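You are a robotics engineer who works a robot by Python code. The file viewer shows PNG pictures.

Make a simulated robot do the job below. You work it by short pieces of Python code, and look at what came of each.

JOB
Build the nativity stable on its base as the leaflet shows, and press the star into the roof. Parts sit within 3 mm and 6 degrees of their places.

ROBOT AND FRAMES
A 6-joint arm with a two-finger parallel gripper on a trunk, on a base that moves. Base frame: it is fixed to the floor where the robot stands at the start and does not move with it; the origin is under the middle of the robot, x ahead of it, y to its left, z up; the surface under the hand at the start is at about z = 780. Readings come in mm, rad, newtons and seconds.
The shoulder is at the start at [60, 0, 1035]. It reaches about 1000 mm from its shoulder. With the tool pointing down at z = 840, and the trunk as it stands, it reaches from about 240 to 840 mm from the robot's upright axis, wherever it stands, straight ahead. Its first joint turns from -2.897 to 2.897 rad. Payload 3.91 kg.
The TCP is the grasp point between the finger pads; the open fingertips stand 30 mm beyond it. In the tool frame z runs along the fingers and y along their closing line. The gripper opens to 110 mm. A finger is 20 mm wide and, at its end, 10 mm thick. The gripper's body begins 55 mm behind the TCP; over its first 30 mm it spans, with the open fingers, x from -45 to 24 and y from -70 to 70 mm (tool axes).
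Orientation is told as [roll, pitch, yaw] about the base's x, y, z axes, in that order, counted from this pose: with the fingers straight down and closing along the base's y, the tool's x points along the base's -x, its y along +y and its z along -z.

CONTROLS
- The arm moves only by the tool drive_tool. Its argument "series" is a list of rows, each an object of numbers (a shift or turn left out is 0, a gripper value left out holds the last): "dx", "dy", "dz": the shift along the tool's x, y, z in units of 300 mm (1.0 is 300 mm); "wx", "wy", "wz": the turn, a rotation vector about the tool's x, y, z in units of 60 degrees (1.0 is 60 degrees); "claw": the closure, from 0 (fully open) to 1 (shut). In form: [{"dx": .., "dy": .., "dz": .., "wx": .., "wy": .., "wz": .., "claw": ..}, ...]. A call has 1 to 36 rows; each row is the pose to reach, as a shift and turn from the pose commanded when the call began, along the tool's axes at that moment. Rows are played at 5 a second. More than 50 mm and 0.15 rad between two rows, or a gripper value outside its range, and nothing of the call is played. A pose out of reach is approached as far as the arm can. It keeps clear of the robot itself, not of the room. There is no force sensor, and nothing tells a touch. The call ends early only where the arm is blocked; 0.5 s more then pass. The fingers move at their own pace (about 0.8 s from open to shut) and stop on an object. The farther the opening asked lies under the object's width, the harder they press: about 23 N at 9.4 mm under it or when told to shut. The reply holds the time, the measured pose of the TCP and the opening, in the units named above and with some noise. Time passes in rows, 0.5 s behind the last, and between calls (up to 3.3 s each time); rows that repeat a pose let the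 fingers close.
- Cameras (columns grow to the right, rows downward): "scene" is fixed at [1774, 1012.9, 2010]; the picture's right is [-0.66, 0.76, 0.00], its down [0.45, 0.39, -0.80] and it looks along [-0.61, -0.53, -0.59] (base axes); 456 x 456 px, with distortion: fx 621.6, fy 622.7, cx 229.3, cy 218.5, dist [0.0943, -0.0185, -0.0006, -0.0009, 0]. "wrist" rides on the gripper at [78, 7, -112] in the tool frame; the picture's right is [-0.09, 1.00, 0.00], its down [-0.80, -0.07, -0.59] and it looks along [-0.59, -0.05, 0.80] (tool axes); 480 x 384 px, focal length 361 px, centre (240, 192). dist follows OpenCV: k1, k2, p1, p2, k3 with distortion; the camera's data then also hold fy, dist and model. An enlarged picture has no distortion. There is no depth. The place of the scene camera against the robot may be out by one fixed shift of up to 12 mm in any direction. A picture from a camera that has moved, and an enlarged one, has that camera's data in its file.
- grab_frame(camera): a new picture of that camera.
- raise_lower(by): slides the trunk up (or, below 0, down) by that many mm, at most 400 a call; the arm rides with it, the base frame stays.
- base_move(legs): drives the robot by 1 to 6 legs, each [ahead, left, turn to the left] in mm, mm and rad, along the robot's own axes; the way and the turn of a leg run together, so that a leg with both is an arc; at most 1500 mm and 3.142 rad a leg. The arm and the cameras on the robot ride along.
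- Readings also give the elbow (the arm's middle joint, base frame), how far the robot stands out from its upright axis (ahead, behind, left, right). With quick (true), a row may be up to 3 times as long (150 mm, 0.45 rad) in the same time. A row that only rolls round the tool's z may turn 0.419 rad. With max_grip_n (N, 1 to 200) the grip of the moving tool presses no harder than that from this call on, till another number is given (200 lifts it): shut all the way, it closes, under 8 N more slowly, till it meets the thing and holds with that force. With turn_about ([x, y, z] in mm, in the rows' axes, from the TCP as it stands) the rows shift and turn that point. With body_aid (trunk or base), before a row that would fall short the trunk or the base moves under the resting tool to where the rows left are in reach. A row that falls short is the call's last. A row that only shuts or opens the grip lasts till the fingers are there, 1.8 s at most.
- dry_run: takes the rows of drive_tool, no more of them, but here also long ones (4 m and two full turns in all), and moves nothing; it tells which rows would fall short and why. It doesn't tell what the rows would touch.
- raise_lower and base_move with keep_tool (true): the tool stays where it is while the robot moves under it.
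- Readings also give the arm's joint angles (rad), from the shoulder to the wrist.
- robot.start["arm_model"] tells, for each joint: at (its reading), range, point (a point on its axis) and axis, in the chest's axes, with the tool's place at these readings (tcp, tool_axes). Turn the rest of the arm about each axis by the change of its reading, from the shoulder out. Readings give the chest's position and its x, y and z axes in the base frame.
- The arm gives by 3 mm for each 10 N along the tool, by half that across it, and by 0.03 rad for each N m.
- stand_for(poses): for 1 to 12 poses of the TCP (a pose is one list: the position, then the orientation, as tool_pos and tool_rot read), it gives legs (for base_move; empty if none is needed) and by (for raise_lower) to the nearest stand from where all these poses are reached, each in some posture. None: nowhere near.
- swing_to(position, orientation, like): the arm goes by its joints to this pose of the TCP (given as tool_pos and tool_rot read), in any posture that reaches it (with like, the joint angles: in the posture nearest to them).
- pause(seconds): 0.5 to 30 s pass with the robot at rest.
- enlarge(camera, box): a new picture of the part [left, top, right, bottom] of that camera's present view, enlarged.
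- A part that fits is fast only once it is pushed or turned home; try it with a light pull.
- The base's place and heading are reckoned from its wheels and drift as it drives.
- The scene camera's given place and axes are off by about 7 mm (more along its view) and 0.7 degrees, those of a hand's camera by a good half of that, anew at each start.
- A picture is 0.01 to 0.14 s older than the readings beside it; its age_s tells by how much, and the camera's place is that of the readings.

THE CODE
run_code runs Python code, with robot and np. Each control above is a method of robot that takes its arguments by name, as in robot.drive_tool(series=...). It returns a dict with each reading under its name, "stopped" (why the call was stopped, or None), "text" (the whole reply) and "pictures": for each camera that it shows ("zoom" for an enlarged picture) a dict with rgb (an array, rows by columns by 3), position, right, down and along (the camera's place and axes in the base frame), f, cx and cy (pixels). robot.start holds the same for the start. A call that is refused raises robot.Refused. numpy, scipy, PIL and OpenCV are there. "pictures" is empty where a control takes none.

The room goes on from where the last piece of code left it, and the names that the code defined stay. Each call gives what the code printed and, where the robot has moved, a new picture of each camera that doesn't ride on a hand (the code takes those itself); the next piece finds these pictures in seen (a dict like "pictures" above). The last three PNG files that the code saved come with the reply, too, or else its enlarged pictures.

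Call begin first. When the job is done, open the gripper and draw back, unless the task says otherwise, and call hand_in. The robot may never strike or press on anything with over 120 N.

Request:
begin()

```text
The code runs in /workdir/runs/start0.
t: 0.0
tool_pos: [438.4, -23.5, 1165.1]
tool_rot: [0.0, 0.0, 0.0]
gripper_width: 109.9
joint angles: [-0.112, 0.168, 0.0, 1.536, 0.0, 1.438, 0.112]
elbow: [82.7, 1.7, 1467.1]
trunk travel left (down, up): [-450.0, 90.0]
robot x, y, heading: [1.5, 1.0, 0.002]
stands out: [483.0, 280.0, 280.0, 280.0]
chest position: [0.6, 1.4, 1036.0]
chest axes: [[1.0, 0.0, -0.0004], [0.0, 1.0, 0.0], [0.0004, 0.0, 1.0]]
at 0 s; pictures: scene
```

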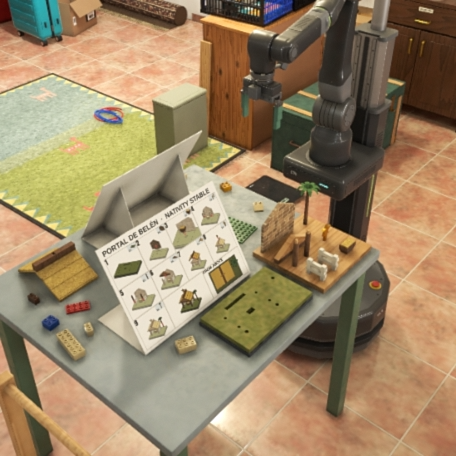

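```python
from PIL import Image
import json
print({k:v for k,v in robot.start.items() if k not in('pictures','text')})
def save(p,name,scale=1):
    im=Image.fromarray(p['rgb'].astype('uint8'))
    if scale!=1: im=im.resize((int(im.width*scale),int(im.height*scale)),Image.LANCZOS)
    im.save(name)
r=robot.enlarge(camera='scene',box=[90,175,260,345]); print(r['text']); z=r['pictures']['zoom']; print(z['rgb'].shape); save(z,'a.png',2)
r=robot.enlarge(camera='scene',box=[240,170,380,310]); save(r['pictures']['zoom'],'b.png',2)
r=robot.grab_frame(camera='wrist'); save(r['pictures']['wrist'],'c.png',2)
print({k:v for k,v in r['pictures']['wrist'].items() if k!='rgb'})
```

```text
{'stopped': None, 't': 0.0, 'tool_pos': [438.4, -23.5, 1165.1], 'tool_rot': [0.0, 0.0, 0.0], 'gripper_width': 109.9, 'joint angles': [-0.112, 0.168, 0.0, 1.536, 0.0, 1.438, 0.112], 'elbow': [82.7, 1.7, 1467.1], 'trunk travel left (down, up)': [-450.0, 90.0], 'robot x, y, heading': [1.5, 1.0, 0.002], 'stands out': [483.0, 280.0, 280.0, 280.0], 'chest position': [0.6, 1.4, 1036.0], 'chest axes': [[1.0, 0.0, -0.0004], [0.0, 1.0, 0.0], [0.0004, 0.0, 1.0]], 'arm_model': {'at': [-0.11135, 0.1672, 0.0, 1.53641, 0.0, 1.43798, 0.11135], 'range': [[-2.86234, 2.86234], [-1.46608, 2.05949], [0.0, 0.0], [0.03491, 2.6529], [-2.86234, 2.86234], [-2.00713, 2.00713], [-3.00197, 3.00197]], 'point': [[59.7, 0.0, -179.9], [59.6, 0.0, 0.1], [80.9, 2.4, 127.4], [81.5, 2.4, 432.5], [188.4, 14.4, 367.7], [436.8, -23.3, 335.4], [436.9, -23.3, 265.4]], 'axis': [[0.0004, 0.0, -1.0], [-0.1112, 0.9938, 0.0], [0.0, 0.0, 0.0], [-0.1112, 0.9938, 0.0], [0.9851, 0.1102, -0.1319], [-0.1112, 0.9938, -0.0001], [0.0005, 0.0, -1.0]], 'slides': [False, False, False, False, False, False, False], 'tcp': [436.9, -23.3, 130.4], 'tool_axes':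 [[-1.0, -0.0001, -0.0005], [-0.0001, 1.0, 0.0], [0.0005, 0.0, -1.0]]}}
2.69 times; it has an f, cx and cy of its own
(456, 456, 3)
{'position': array([ 359.8,  -16.7, 1276.6]), 'right': array([8.780e-02, 9.961e-01, 3.000e-04]), 'down': array([ 0.8015, -0.0709,  0.5938]), 'along': array([ 0.5915, -0.0519, -0.8046]), 'f': 361.4, 'cx': 240.0, 'cy': 192.0, 'age_s': 0.021}
at 0 s; pictures: a.png, b.png, c.png
```

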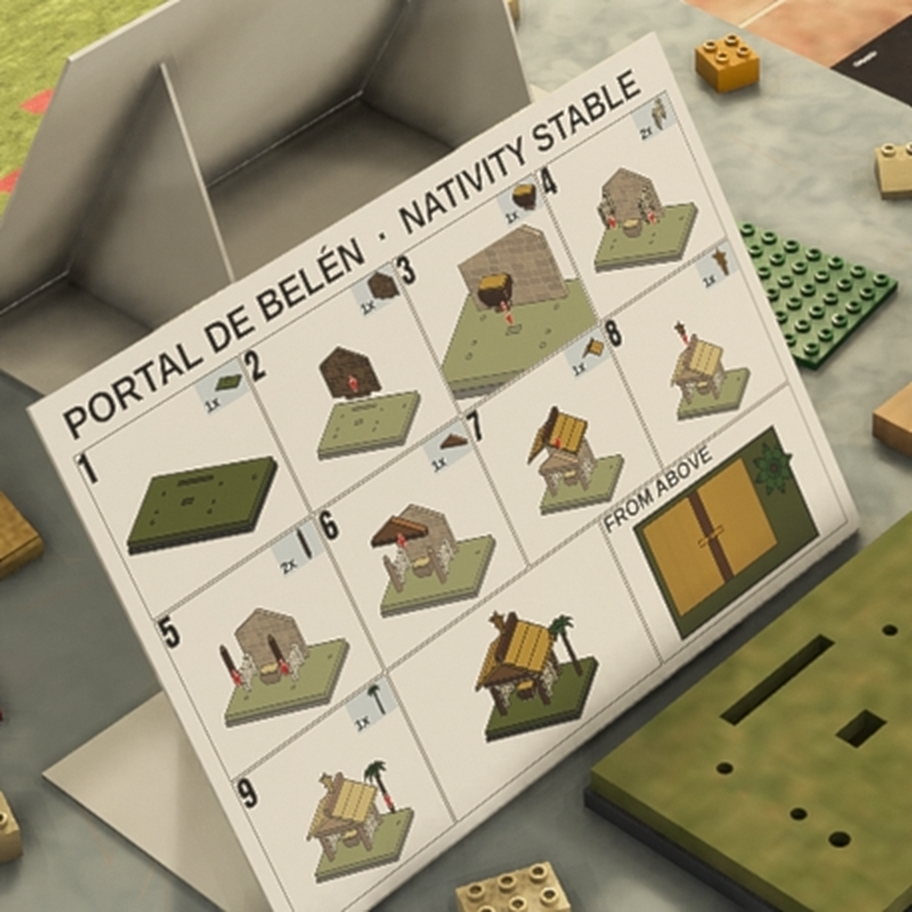

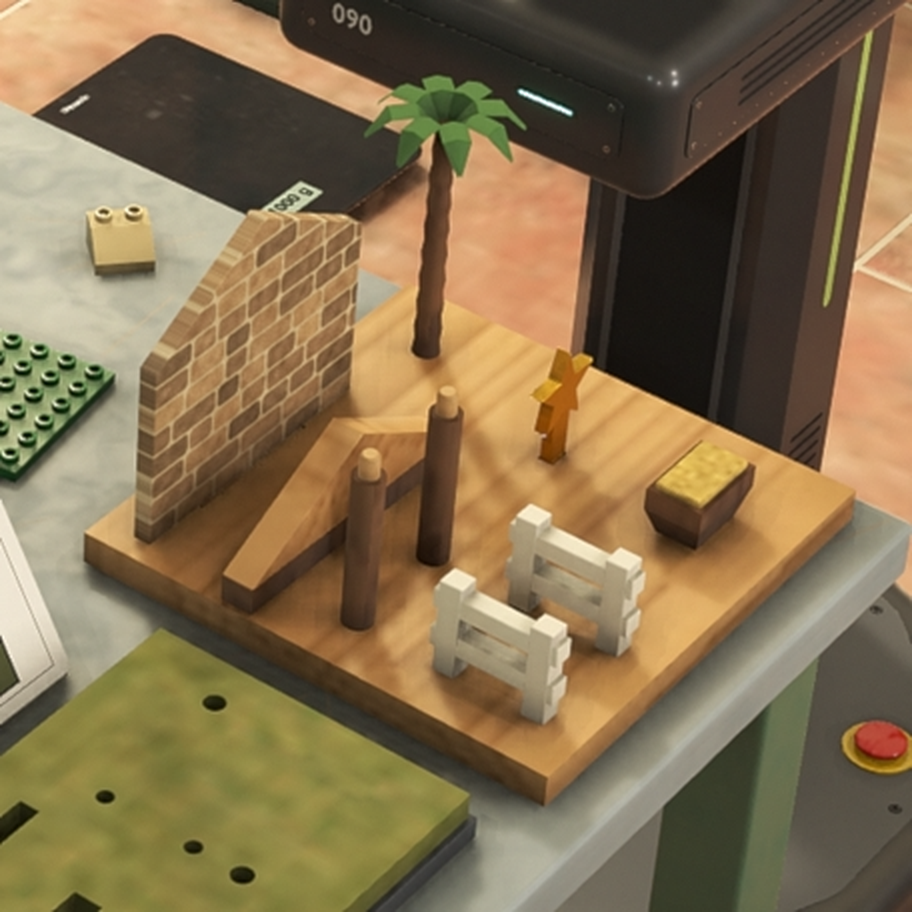

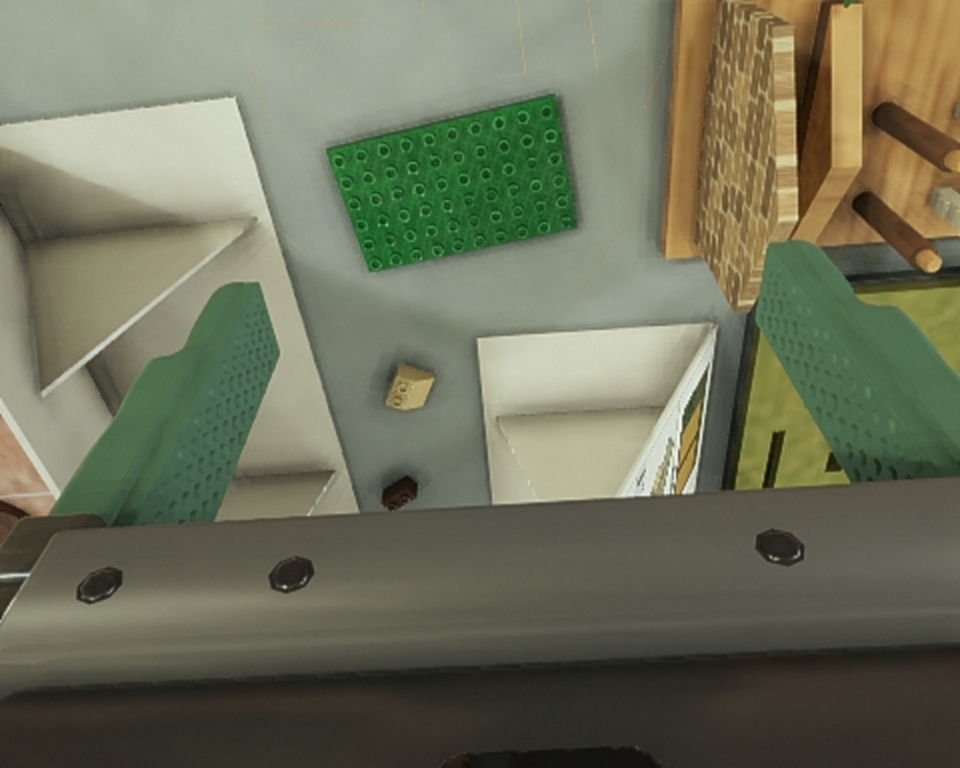

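```python
def zoom(cam,box,name=None,scale=2):
    r=robot.enlarge(camera=cam,box=[float(b) for b in box]); z=r['pictures']['zoom']
    if name: save(z,name,scale)
    return z
zoom('scene',[100,225,176,301],'a.png')
zoom('scene',[162,185,238,261],'b.png')
zoom('scene',[120,272,200,352],'c.png')
```

```text
at 0 s; pictures: a.png, b.png, c.png
```

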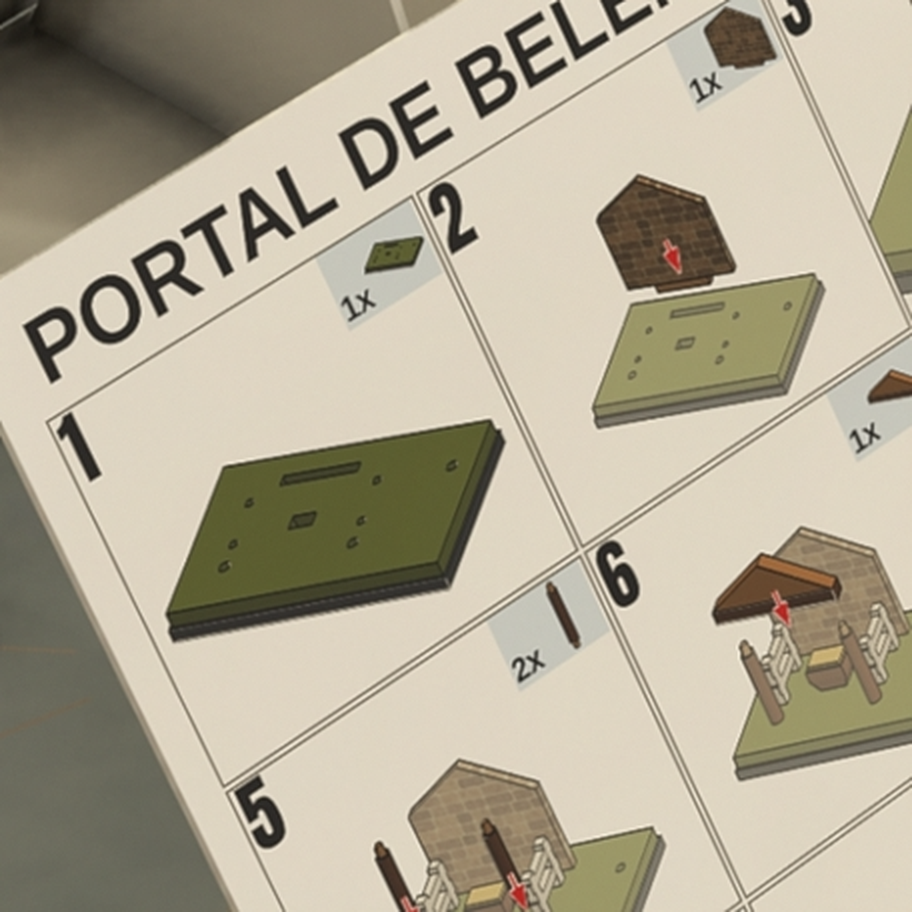

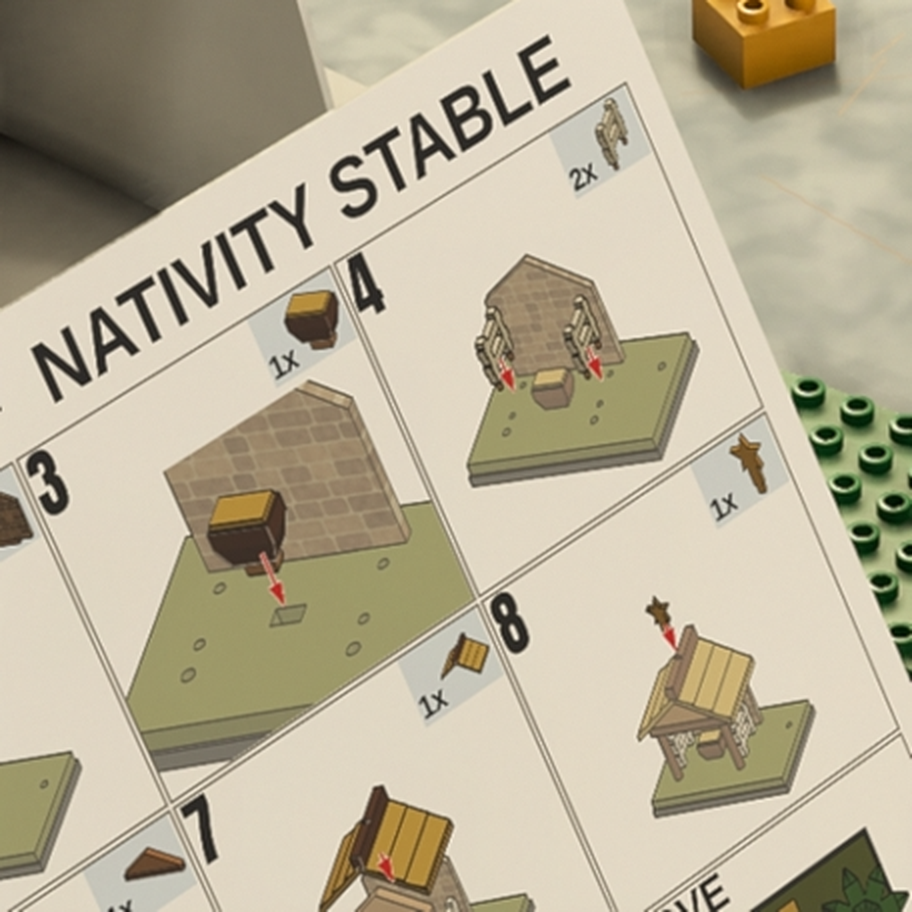

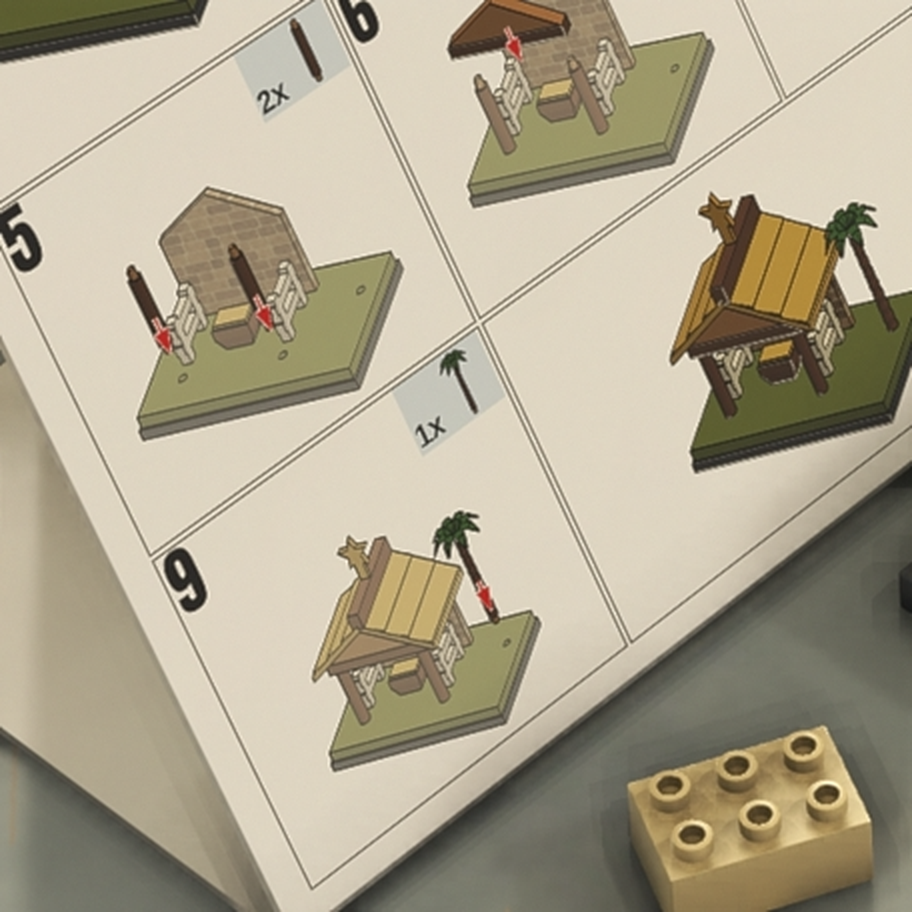

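```python
zoom('scene',[172,235,252,315],'a.png')
zoom('scene',[195,250,320,375],'b.png')
zoom('scene',[10,220,110,320],'c.png')
```

```text
at 0 s; pictures: a.png, b.png, c.png
```

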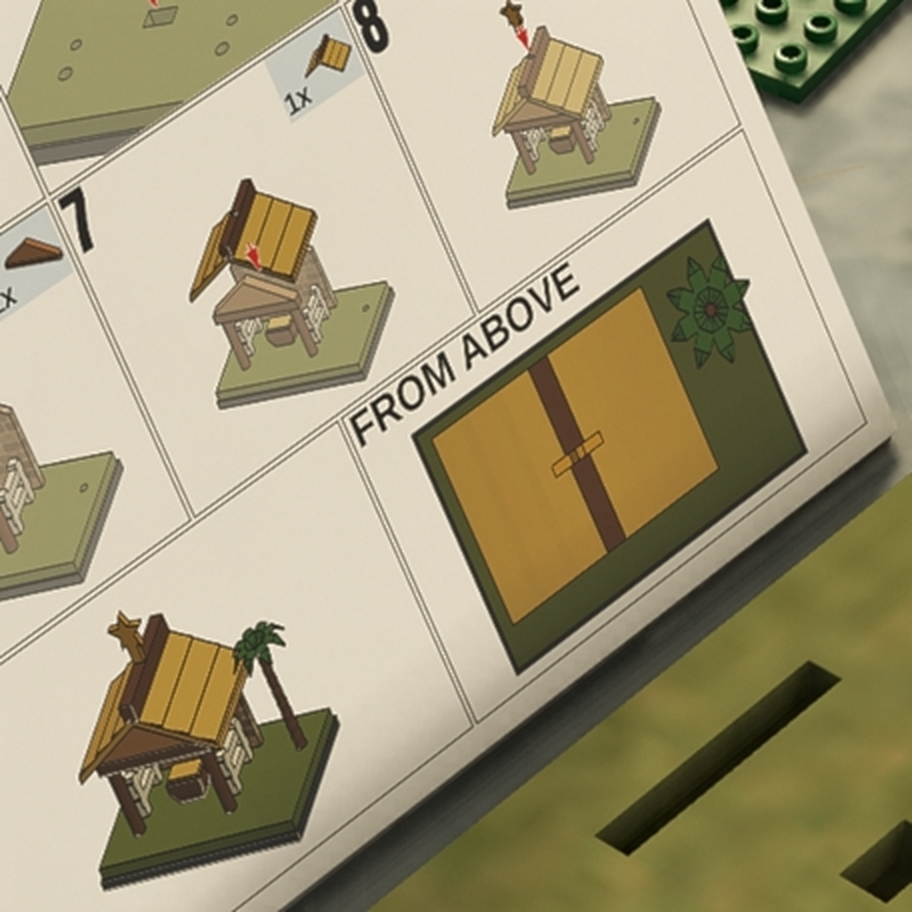

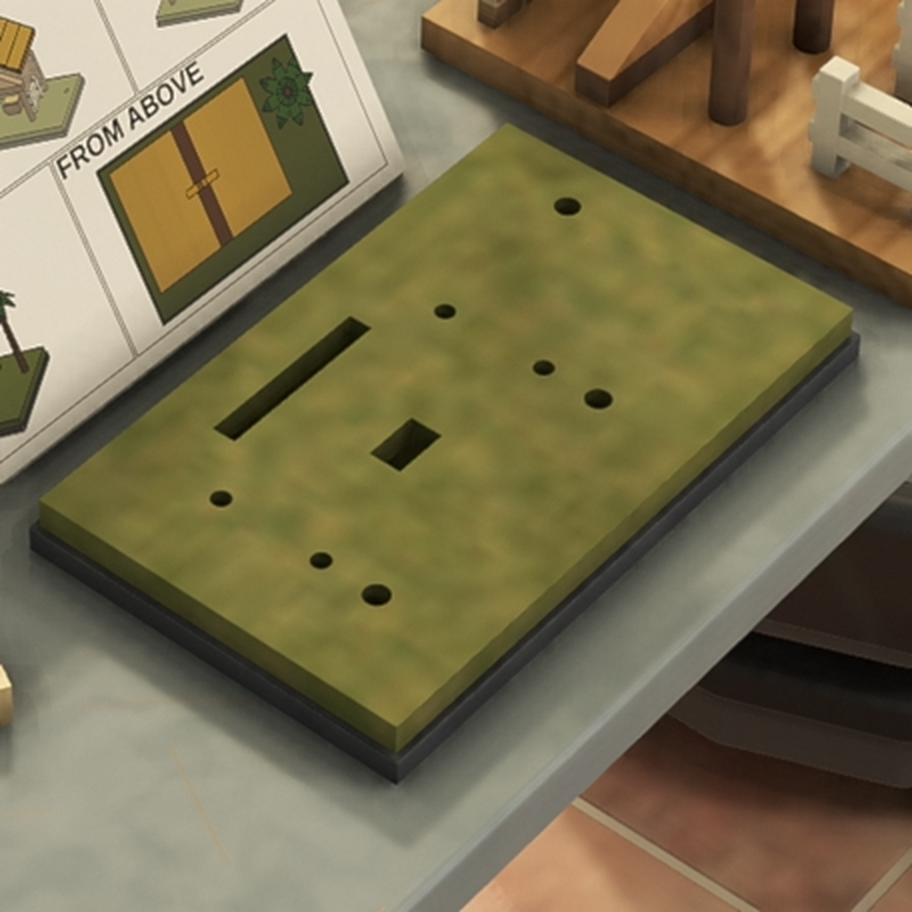

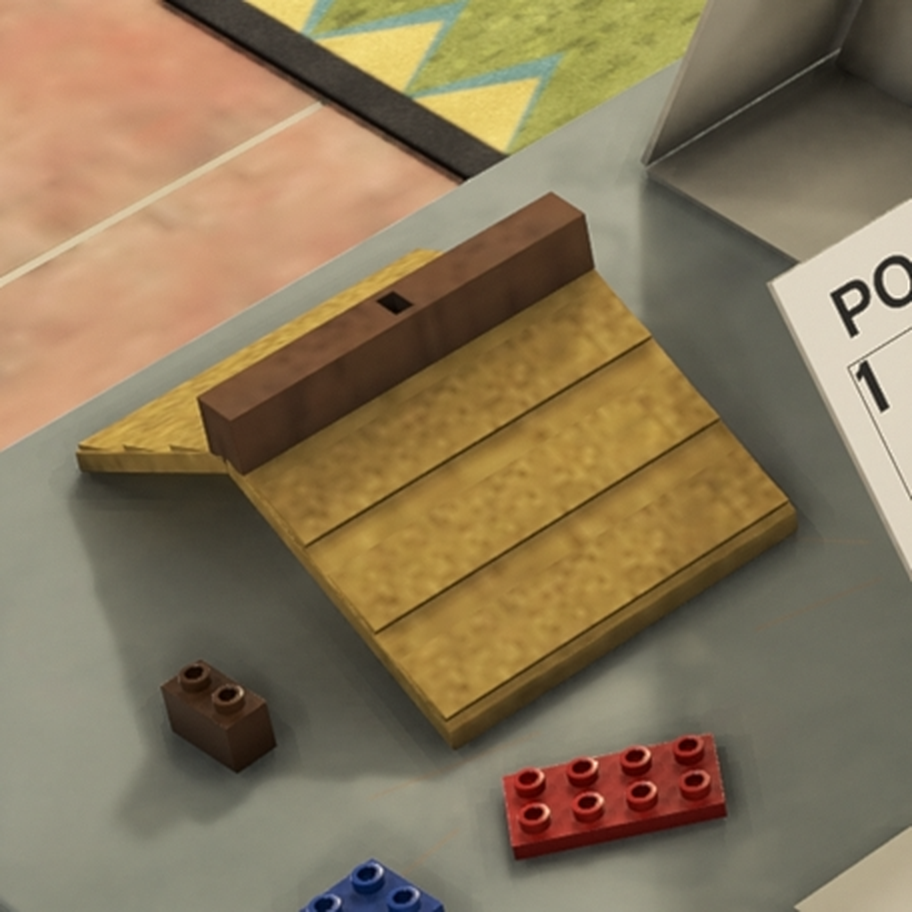

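```python
import cv2
from scipy.spatial.transform import Rotation as Rot
from scipy.optimize import least_squares
np.set_printoptions(precision=2,suppress=True,linewidth=150)
def ray(p,u,v):
    d=np.array(p['along'])+np.array(p['right'])*(u-p['cx'])/p['f']+np.array(p['down'])*(v-p['cy'])/p.get('fy',p['f'])
    return np.array(p['position'],float),d/np.linalg.norm(d)
def onz(p,u,v,z):
    o,d=ray(p,u,v); return o+d*(z-o[2])/d[2]
def proj(p,X):
    X=np.atleast_2d(X)-np.array(p['position']); w=X@np.array(p['along'])
    return np.stack([p['cx']+p['f']*(X@np.array(p['right']))/w,p['cy']+p['f']*(X@np.array(p['down']))/w],-1)
zb=zoom('scene',[195,250,320,375]); zt=zoom('scene',[240,170,380,310]); zr=zoom('scene',[10,220,110,320]); zl=zoom('scene',[90,175,260,345])
print({k:v for k,v in zb.items() if k!='rgb'})
for n,(u,v) in dict(c1=(505,124),c2=(852,312),c3=(398,727),c4=(40,501),palm=(567,206),f1=(444,311),f2=(543,368),p1=(598,398),f3=(221,498),f4=(320,560),p2=(376,594),man=(406,444),s1=(361,322),s2=(224,434)).items():
    print(n,onz(zb,u/2,v/2,802))
for n,(u,v) in dict(t1=(85,535),t2=(547,772),t3=(855,493),t4=(412,288),palm=(427,352),star=(552,457),post1=(434,558),post2=(359,622),w1=(145,540),man=(697,525)).items():
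    print(n,onz(zt,u/2,v/2,795))
for n,(u,v) in dict(r1=(80,470),r2=(455,748),r3=(797,535)).items():
    print(n,onz(zr,u/2,v/2,780))
for n,(u,v) in dict(l1=(858,540),l2=(45,775)).items():
    print(n,onz(zl,u/2,v/2,780))
s=robot.start['pictures']['scene']; print({k:v for k,v in s.items() if k!='rgb'})
for u,v in [(378,250),(175,450),(0,280),(190,165)]: print(onz(s,u,v,780))
```

```text
{'position': array([1774. , 1012.9, 2010. ]), 'right': array([-0.66,  0.76,  0.  ]), 'down': array([ 0.45,  0.39, -0.8 ]), 'along': array([-0.61, -0.53, -0.59]), 'f': 2270.2, 'cx': 125.1, 'cy': -113.1, 'age_s': 0.041}
c1 [653.52 177.57 802.  ]
c2 [652.47 347.15 802.  ]
c3 [928.99 348.07 802.  ]
c4 [931.17 179.5  802.  ]
palm [676.25 226.86 802.  ]
f1 [755.09 227.99 802.  ]
f2 [754.86 276.16 802.  ]
p1 [754.03 301.79 802.  ]
f3 [886.42 228.76 802.  ]
f4 [886.28 276.35 802.  ]
p2 [885.8  302.31 802.  ]
man [820.28 262.51 802.  ]
s1 [780.77 207.74 802.  ]
s2 [860.8 207.8 802. ]
t1 [616.94 104.8  795.  ]
t2 [610.49 359.72 795.  ]
t3 [353.08 361.31 795.  ]
t4 [355.83 105.99 795.  ]
palm [395.09 143.11 795.  ]
star [424.43 237.16 795.  ]
post1 [523.51 238.12 795.  ]
post2 [583.24 238.62 795.  ]
w1 [601.39 128.34 795.  ]
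man [422.67 317.54 795.  ]
r1 [1125.89 -373.13  780.  ]
r2 [1124.96 -175.77  780.  ]
r3 [ 993.55 -172.61  780.  ]
l1 [692.03 155.54 780.  ]
l2 [1099.65  -42.51  780.  ]
{'position': array([1774. , 1012.9, 2010. ]), 'right': array([-0.66,  0.76,  0.  ]), 'down': array([ 0.45,  0.39, -0.8 ]), 'along': array([-0.61, -0.53, -0.59]), 'f': 621.6, 'cx': 229.3, 'cy': 218.5, 'fy': 622.7, 'dist': array([ 0.09, -0.02, -0.  , -0.  ,  0.  ]), 'model': 'radial', 'age_s': 0.041}
[339.55 381.46 780.  ]
[1247.04  396.65  780.  ]
[1188.23 -385.97  780.  ]
[ 360.27 -409.16  780.  ]
at 0 s; pictures: 012_zoom.png, 013_zoom.png, 014_zoom.png
```

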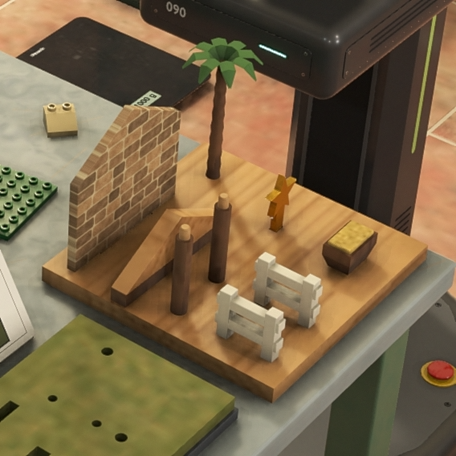

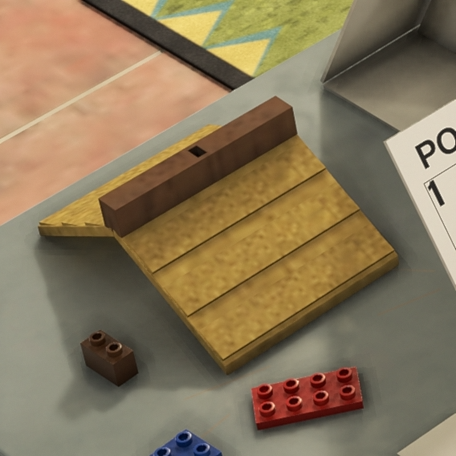

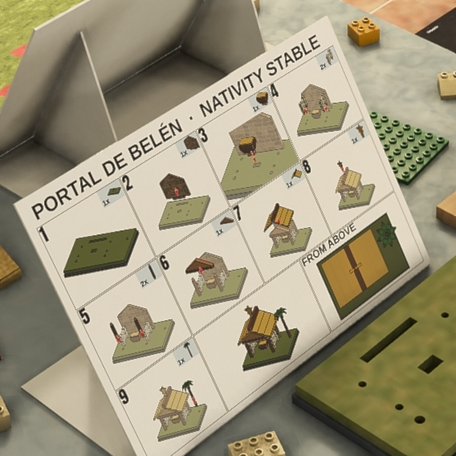

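```python
import time
np.set_printoptions(precision=4,suppress=True,linewidth=150)
print(zb['right'],zb['down'],zb['along'])
for i in range(6):
    t0=time.time(); r=robot.grab_frame(camera='wrist'); p=r['pictures']['wrist']
    print(r.get('t'),r.get('tool_pos'),r.get('tool_rot'),p['position'],p['along'],time.time()-t0)
print(r.keys()); print(r['text'])
for i in range(4):
    r=robot.pause(seconds=0.5); print(r['t'],r['tool_pos'],r['tool_rot'],r['joint angles'],r['robot x, y, heading'],r['chest position'])
print(robot.dry_run(series=[{'dx':-0.5,'dy':0.8}])['text'])
zoom('scene',[228,120,456,348],'a.png')
zoom('scene',[228,228,456,456],'b.png')
zoom('scene',[0,228,228,456],'c.png')
```

```text
[-0.6552  0.7554  0.    ] [ 0.4494  0.3898 -0.8038] [-0.6072 -0.5267 -0.5949]
None None None [ 359.8  -16.7 1276.6] [ 0.5915 -0.0519 -0.8046] 0.8361761569976807
None None None [ 359.8  -16.7 1276.6] [ 0.5915 -0.0519 -0.8046] 0.670783281326294
None None None [ 359.8  -16.7 1276.6] [ 0.5915 -0.0519 -0.8046] 0.5132420063018799
None None None [ 359.8  -16.7 1276.6] [ 0.5915 -0.0519 -0.8046] 0.5089912414550781
None None None [ 359.8  -16.7 1276.6] [ 0.5915 -0.0519 -0.8046] 0.5105094909667969
None None None [ 359.8  -16.7 1276.6] [ 0.5915 -0.0519 -0.8046] 0.4776272773742676
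dict_keys(['stopped', 'text', 'taken', 'pictures'])
taken
0.5 [438.4, -23.5, 1165.2] [0.0, 0.0, 0.0] [-0.112, 0.168, 0.0, 1.536, 0.0, 1.438, 0.112] [1.5, 1.0, 0.002] [0.6, 1.4, 1036.0]
1.0 [438.4, -23.5, 1165.2] [0.0, 0.0, 0.0] [-0.112, 0.168, 0.0, 1.536, 0.0, 1.438, 0.112] [1.5, 1.0, 0.002] [0.6, 1.4, 1036.0]
1.5 [438.4, -23.5, 1165.1] [0.0, 0.0, 0.0] [-0.112, 0.168, 0.0, 1.536, 0.0, 1.438, 0.112] [1.5, 1.0, 0.002] [0.6, 1.4, 1036.0]
2.0 [438.4, -23.5, 1165.1] [0.0, 0.0, 0.0] [-0.112, 0.168, 0.0, 1.536, 0.0, 1.438, 0.112] [1.5, 1.0, 0.002] [0.6, 1.4, 1036.0]
every row is in reach
at 2 s; pictures: scene, a.png, b.png, c.png
```

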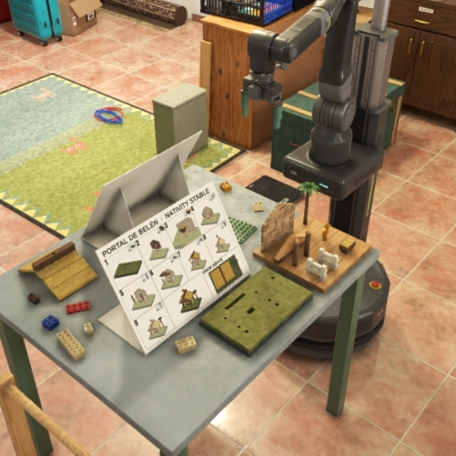

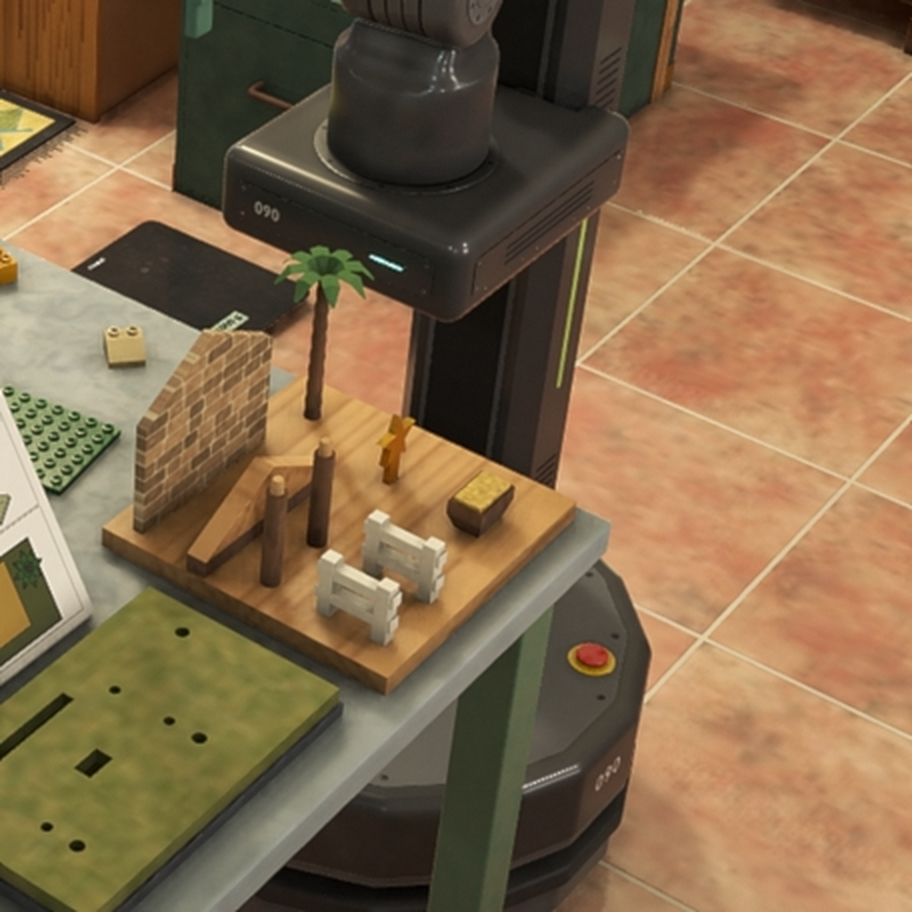

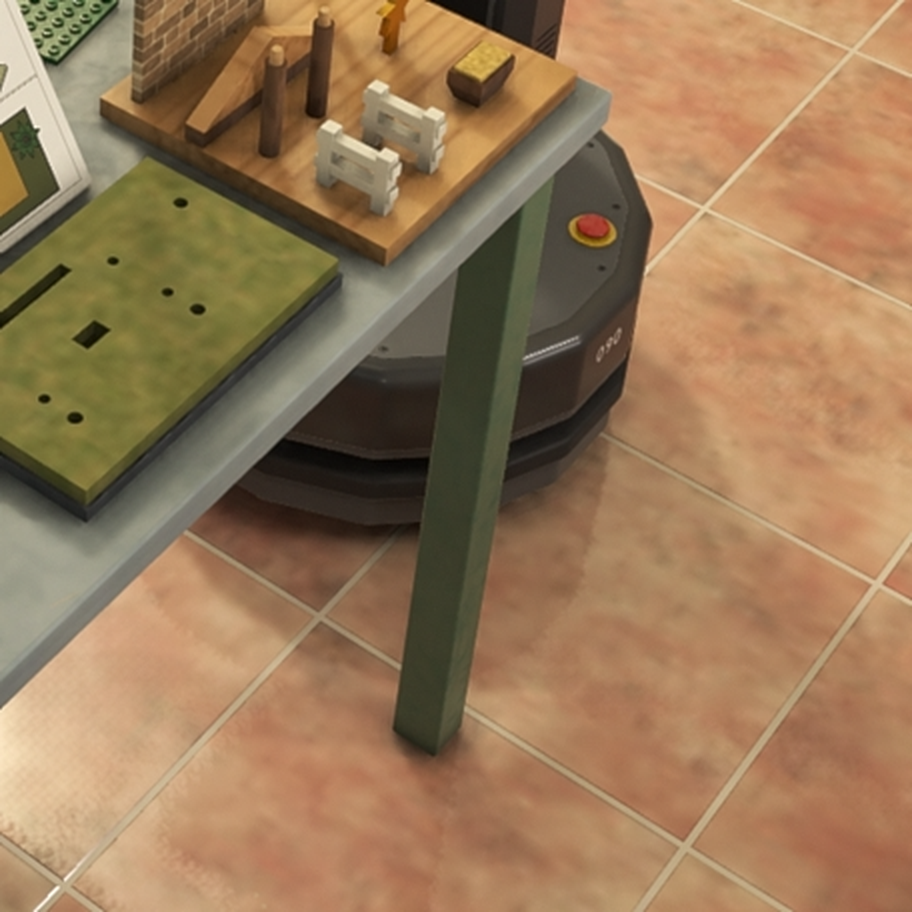

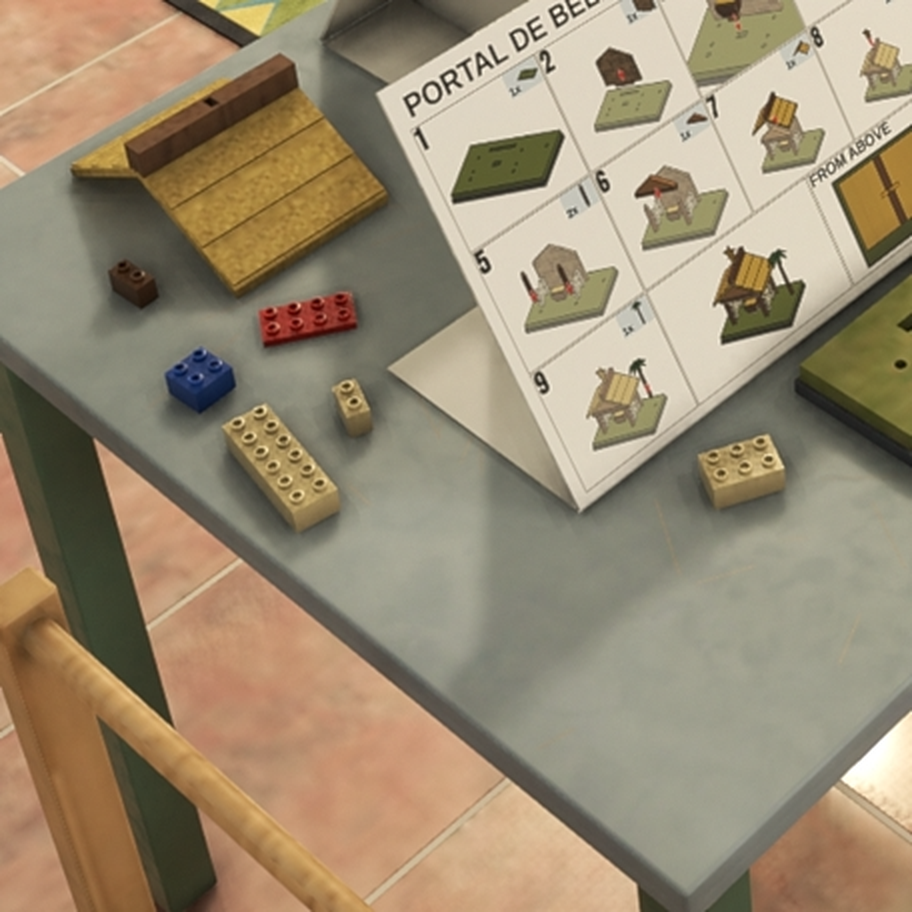

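```python
np.set_printoptions(precision=2,suppress=True,linewidth=150)
def onplane(p,u,v,ax,val):
    o,d=ray(p,u,v); return o+d*(val-o[ax])/d[ax]
print('leaflet top',onplane(zl,653/2,32/2,0,692),onplane(zl,27/2,407/2,0,1099))
R0=np.diag([-1.,1,-1])
def RR(rpy): return Rot.from_euler('xyz',rpy).as_matrix()@R0
def rpy_of(R): return Rot.from_matrix(R@R0).as_euler('xyz')
class S: pass
st=S(); st.r=r; st.claw=0.0
def upd(r):
    if 'tool_pos' in r: st.r=r
    if r.get('stopped'): print('STOPPED:',r['stopped'],'|',r['text'][:300])
    return r
def P(): return np.array(st.r['tool_pos'],float)
def Rm(): return RR(st.r['tool_rot'])
def show(): print('pos',P(),'rot',st.r['tool_rot'],'w',st.r['gripper_width'],'j',st.r['joint angles'],'t',st.r['t'])
def rows_for(way,step=40,astep=0.12):
    # way: list of (pos,R) targets; rows relative to the measured pose
    p0,Rs=P(),Rm(); rows=[]; pa,Ra=p0,Rs
    for pb,Rb in way:
        pb=np.array(pb,float); rv=Rot.from_matrix(Ra.T@Rb).as_rotvec()
        n=max(1,int(np.ceil(np.linalg.norm(pb-pa)/step)),int(np.ceil(np.linalg.norm(rv)/astep)))
        for i in range(1,n+1):
            p=pa+(pb-pa)*i/n; R=Ra@Rot.from_rotvec(rv*i/n).as_matrix()
            d=Rs.T@(p-p0)/300; w=Rot.from_matrix(Rs.T@R).as_rotvec()/np.radians(60)
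            rows.append(dict(dx=d[0],dy=d[1],dz=d[2],wx=w[0],wy=w[1],wz=w[2]))
        pa,Ra=pb,Rb
    return [{k:float(v) for k,v in r_.items()} for r_ in rows]
def go(pos,R=None,step=40,astep=0.12,**kw):
    R=Rm() if R is None else (RR(R) if np.ndim(R)==1 else R)
    for it in range(10):
        rows=rows_for([(pos,R)],step,astep)
        r=upd(robot.drive_tool(series=rows[:36],**kw))
        if len(rows)<=36 or r.get('stopped'): break
    return r
def wrist(name=None,scale=2):
    p=robot.grab_frame(camera='wrist')['pictures']['wrist']
    if name: save(p,name,scale)
    return p
def arc(az0,az1,rad,z,pitch,n=None):
    n=n or max(1,int(abs(az1-az0)/0.25))
    way=[([60+rad*np.cos(a),rad*np.sin(a),z],RR([0,pitch,a])) for a in np.linspace(az0,az1,n+1)]
    return rows_for(way)
go([440,0,1250],[0,-0.3,0]); show()
rows=arc(0,0.8,380,1250,-0.3); print(len(rows),robot.dry_run(series=rows)['text'])
r=upd(robot.drive_tool(series=rows)); print(r['text']); print(r['pictures'].keys()); wa=wrist('a.png')
r=upd(robot.drive_tool(series=arc(0.8,1.5,380,1250,-0.3))); show(); wb=wrist('b.png')
```

```text
leaflet top [ 692.      9.51 1050.14] [1099.     -5.64 1040.7 ]
pos [ 437.5   -0.5 1250.1] rot [-0.002, -0.299, 0.0] w 109.9 j [-0.206, -0.003, 0.0, 1.499, -0.065, 1.353, 0.213] t 3.1
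10 every row is in reach
t: 5.6
tool_pos: [324.9, 274.2, 1250.8]
tool_rot: [0.003, -0.302, 0.799]
gripper_width: 109.9
joint angles: [-1.0, 0.003, 0.0, 1.491, -0.058, 1.351, 0.206]
elbow: [33.8, -38.9, 1464.2]
joints allow a turn about the tool's z of: [2.793, -3.142]
trunk travel left (down, up): [-450.0, 90.0]
robot x, y, heading: [1.5, 1.0, 0.002]
stands out: [385.0, 280.0, 332.0, 280.0]
chest position: [0.1, 1.8, 1036.0]
chest axes: [[1.0, 0.0, 0.0001], [0.0, 1.0, -0.0004], [-0.0001, 0.0004, 1.0]]
dict_keys([])
pos [  87.2  378.4 1249.5] rot [-0.004, -0.298, 1.502] w 109.9 j [-1.702, -0.003, 0.0, 1.503, -0.065, 1.349, 0.206] t 8.5
at 9 s; pictures: scene, a.png, b.png
```

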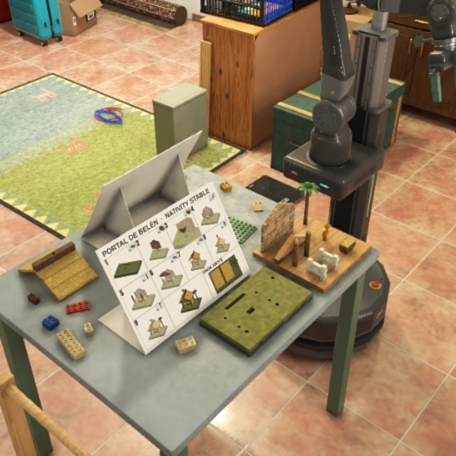

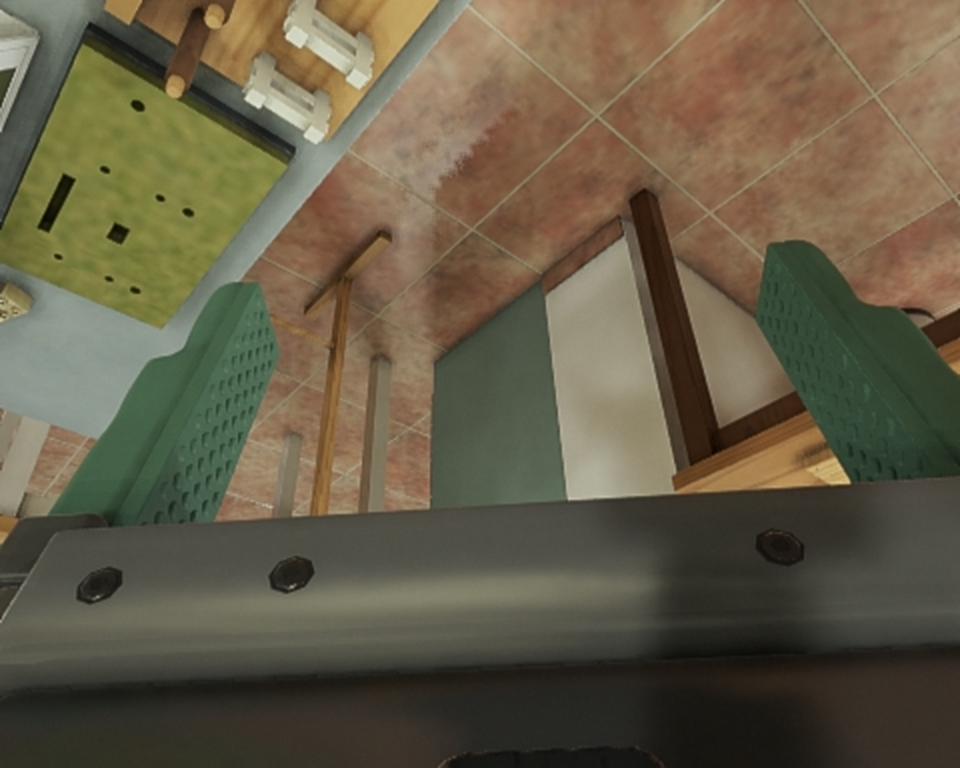

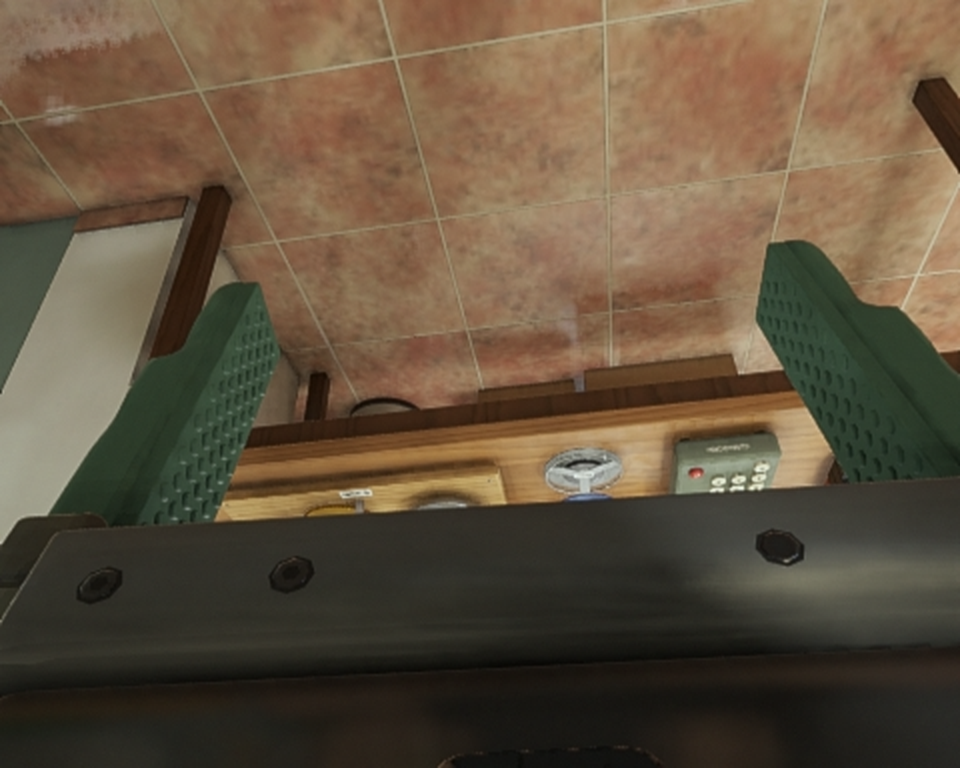

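```python
for n,(u,v) in dict(leg=(640,195),cab1=(620,218),cab2=(540,275),cab3=(435,362),rack=(387,235),rack2=(308,312)).items(): print(n,onz(wa,u/2,v/2,0))
for n,(u,v) in dict(leg=(215,187),leg2=(930,82)).items(): print(n,onz(wb,u/2,v/2,0))
print('bench edge',onz(wa,675/2,480/2,780))
r=upd(robot.drive_tool(series=arc(1.5,-0.6,380,1250,-0.3))); show(); wc=wrist('a.png')
r=upd(robot.drive_tool(series=arc(-0.6,-1.3,380,1250,-0.3))); show(); wd=wrist('b.png')
r=upd(robot.drive_tool(series=arc(-1.3,0,380,1250,-0.3))); show(); we=wrist('c.png')
```

```text
leg [ 798.64 1223.76    0.  ]
cab1 [ 873.15 1241.      0.  ]
cab2 [1130.55 1227.58    0.  ]
cab3 [1588.  1241.6    0. ]
rack [1269.83  844.23    0.  ]
rack2 [1631.36  838.32    0.  ]
leg [ 794.41 1215.06    0.  ]
leg2 [-725.12 1216.18    0.  ]
bench edge [ 802.7  1120.23  780.  ]
pos [ 373.9 -214.9 1249.4] rot [-0.002, -0.296, -0.6] w 109.9 j [0.393, 0.005, 0.0, 1.492, -0.063, 1.354, 0.211] t 14.7
pos [ 161.9 -366.6 1248.5] rot [0.004, -0.299, -1.302] w 109.9 j [1.096, 0.0, 0.0, 1.501, -0.056, 1.347, 0.208] t 17.5
pos [ 440.3    1.3 1248.3] rot [0.001, -0.297, 0.002] w 109.9 j [-0.208, 0.0, 0.0, 1.499, -0.061, 1.349, 0.211] t 21.9
at 22 s; pictures: scene, a.png, b.png, c.png
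```

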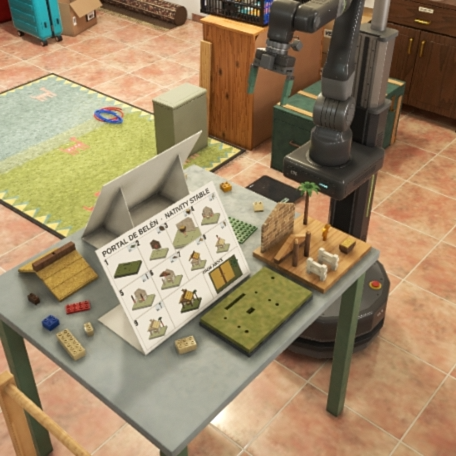

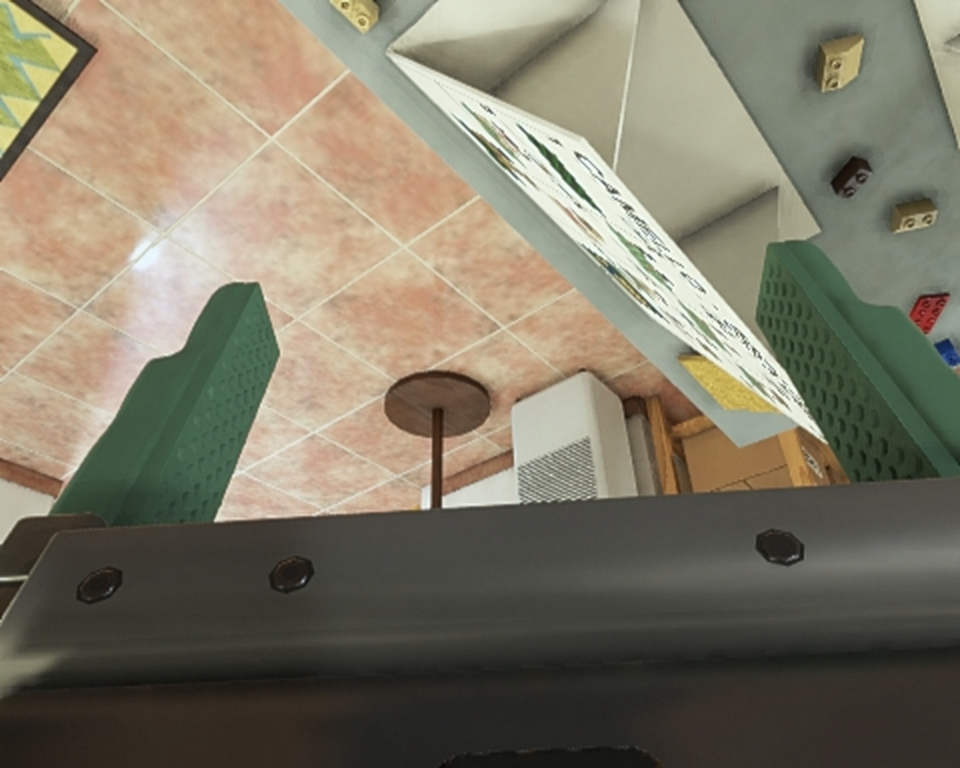

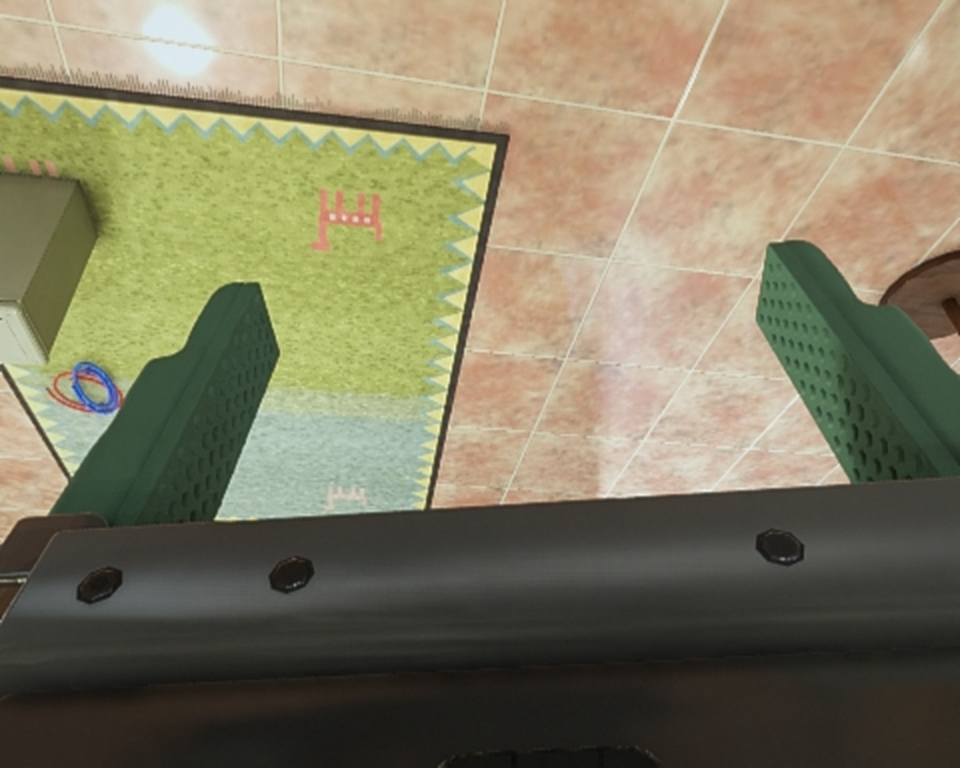

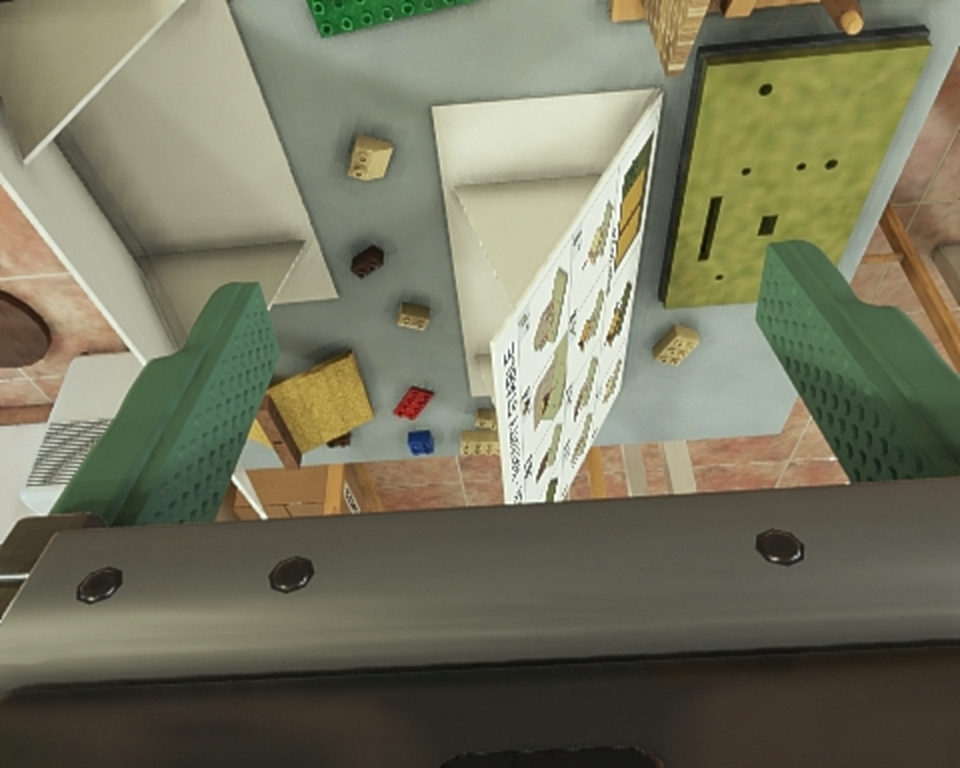

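```python
print('mat',[onz(s,u,v,0) for u,v in [(247,187),(265,176),(304,194),(285,208)]])
print('rug',onz(wd,508/2,135/2,0),onz(wd,0,80/2,0),'lamp',onz(wc,437/2,403/2,0),'white',onz(wc,585/2,370/2,0),onz(wc,640/2,400/2,0))
go([420,0,1230],[0,0,0]); show()
r=upd(robot.base_move(legs=[[0,740,0]])); print(r['robot x, y, heading'])
r=upd(robot.base_move(legs=[[640,0,0]])); print(r['robot x, y, heading'])
r=upd(robot.base_move(legs=[[0,0,-np.pi/2]])); print(r['text'])
wrist('a.png')
```

```text
mat [array([-578.17, -890.73,    0.  ]), array([-740.18, -885.  ,    0.  ]), array([-736.81, -597.38,    0.  ]), array([-554.58, -596.85,   -0.  ])]
rug [  409.28 -1142.74     0.  ] [ -588.07 -1184.22     0.  ] lamp [ 1689.56 -1428.31     0.  ] white [1855.41 -974.82    0.  ] [2106.66 -926.22    0.  ]
pos [ 419.7   -0.3 1230.6] rot [-0.005, 0.001, 0.001] w 109.9 j [-0.183, 0.096, 0.0, 1.426, -0.003, 1.62, 0.182] t 22.9
[-1.1, 745.3, -0.015]
[641.4, 740.2, -0.011]
t: 34.4
tool_pos: [642.1, 319.2, 1231.3]
tool_rot: [-0.003, -0.002, -1.572]
gripper_width: 109.9
joint angles: [-0.183, 0.094, 0.0, 1.426, -0.003, 1.62, 0.182]
elbow: [638.8, 689.4, 1465.7]
trunk travel left (down, up): [-450.0, 90.0]
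robot x, y, heading: [638.6, 740.7, -1.572]
stands out: [465.0, 280.0, 280.0, 280.0]
chest position: [643.4, 737.7, 1034.6]
chest axes: [[-0.0016, -1.0, -0.0003], [1.0, -0.0016, 0.0], [0.0, -0.0003, 1.0]]
at 34 s; pictures: scene, a.png
```

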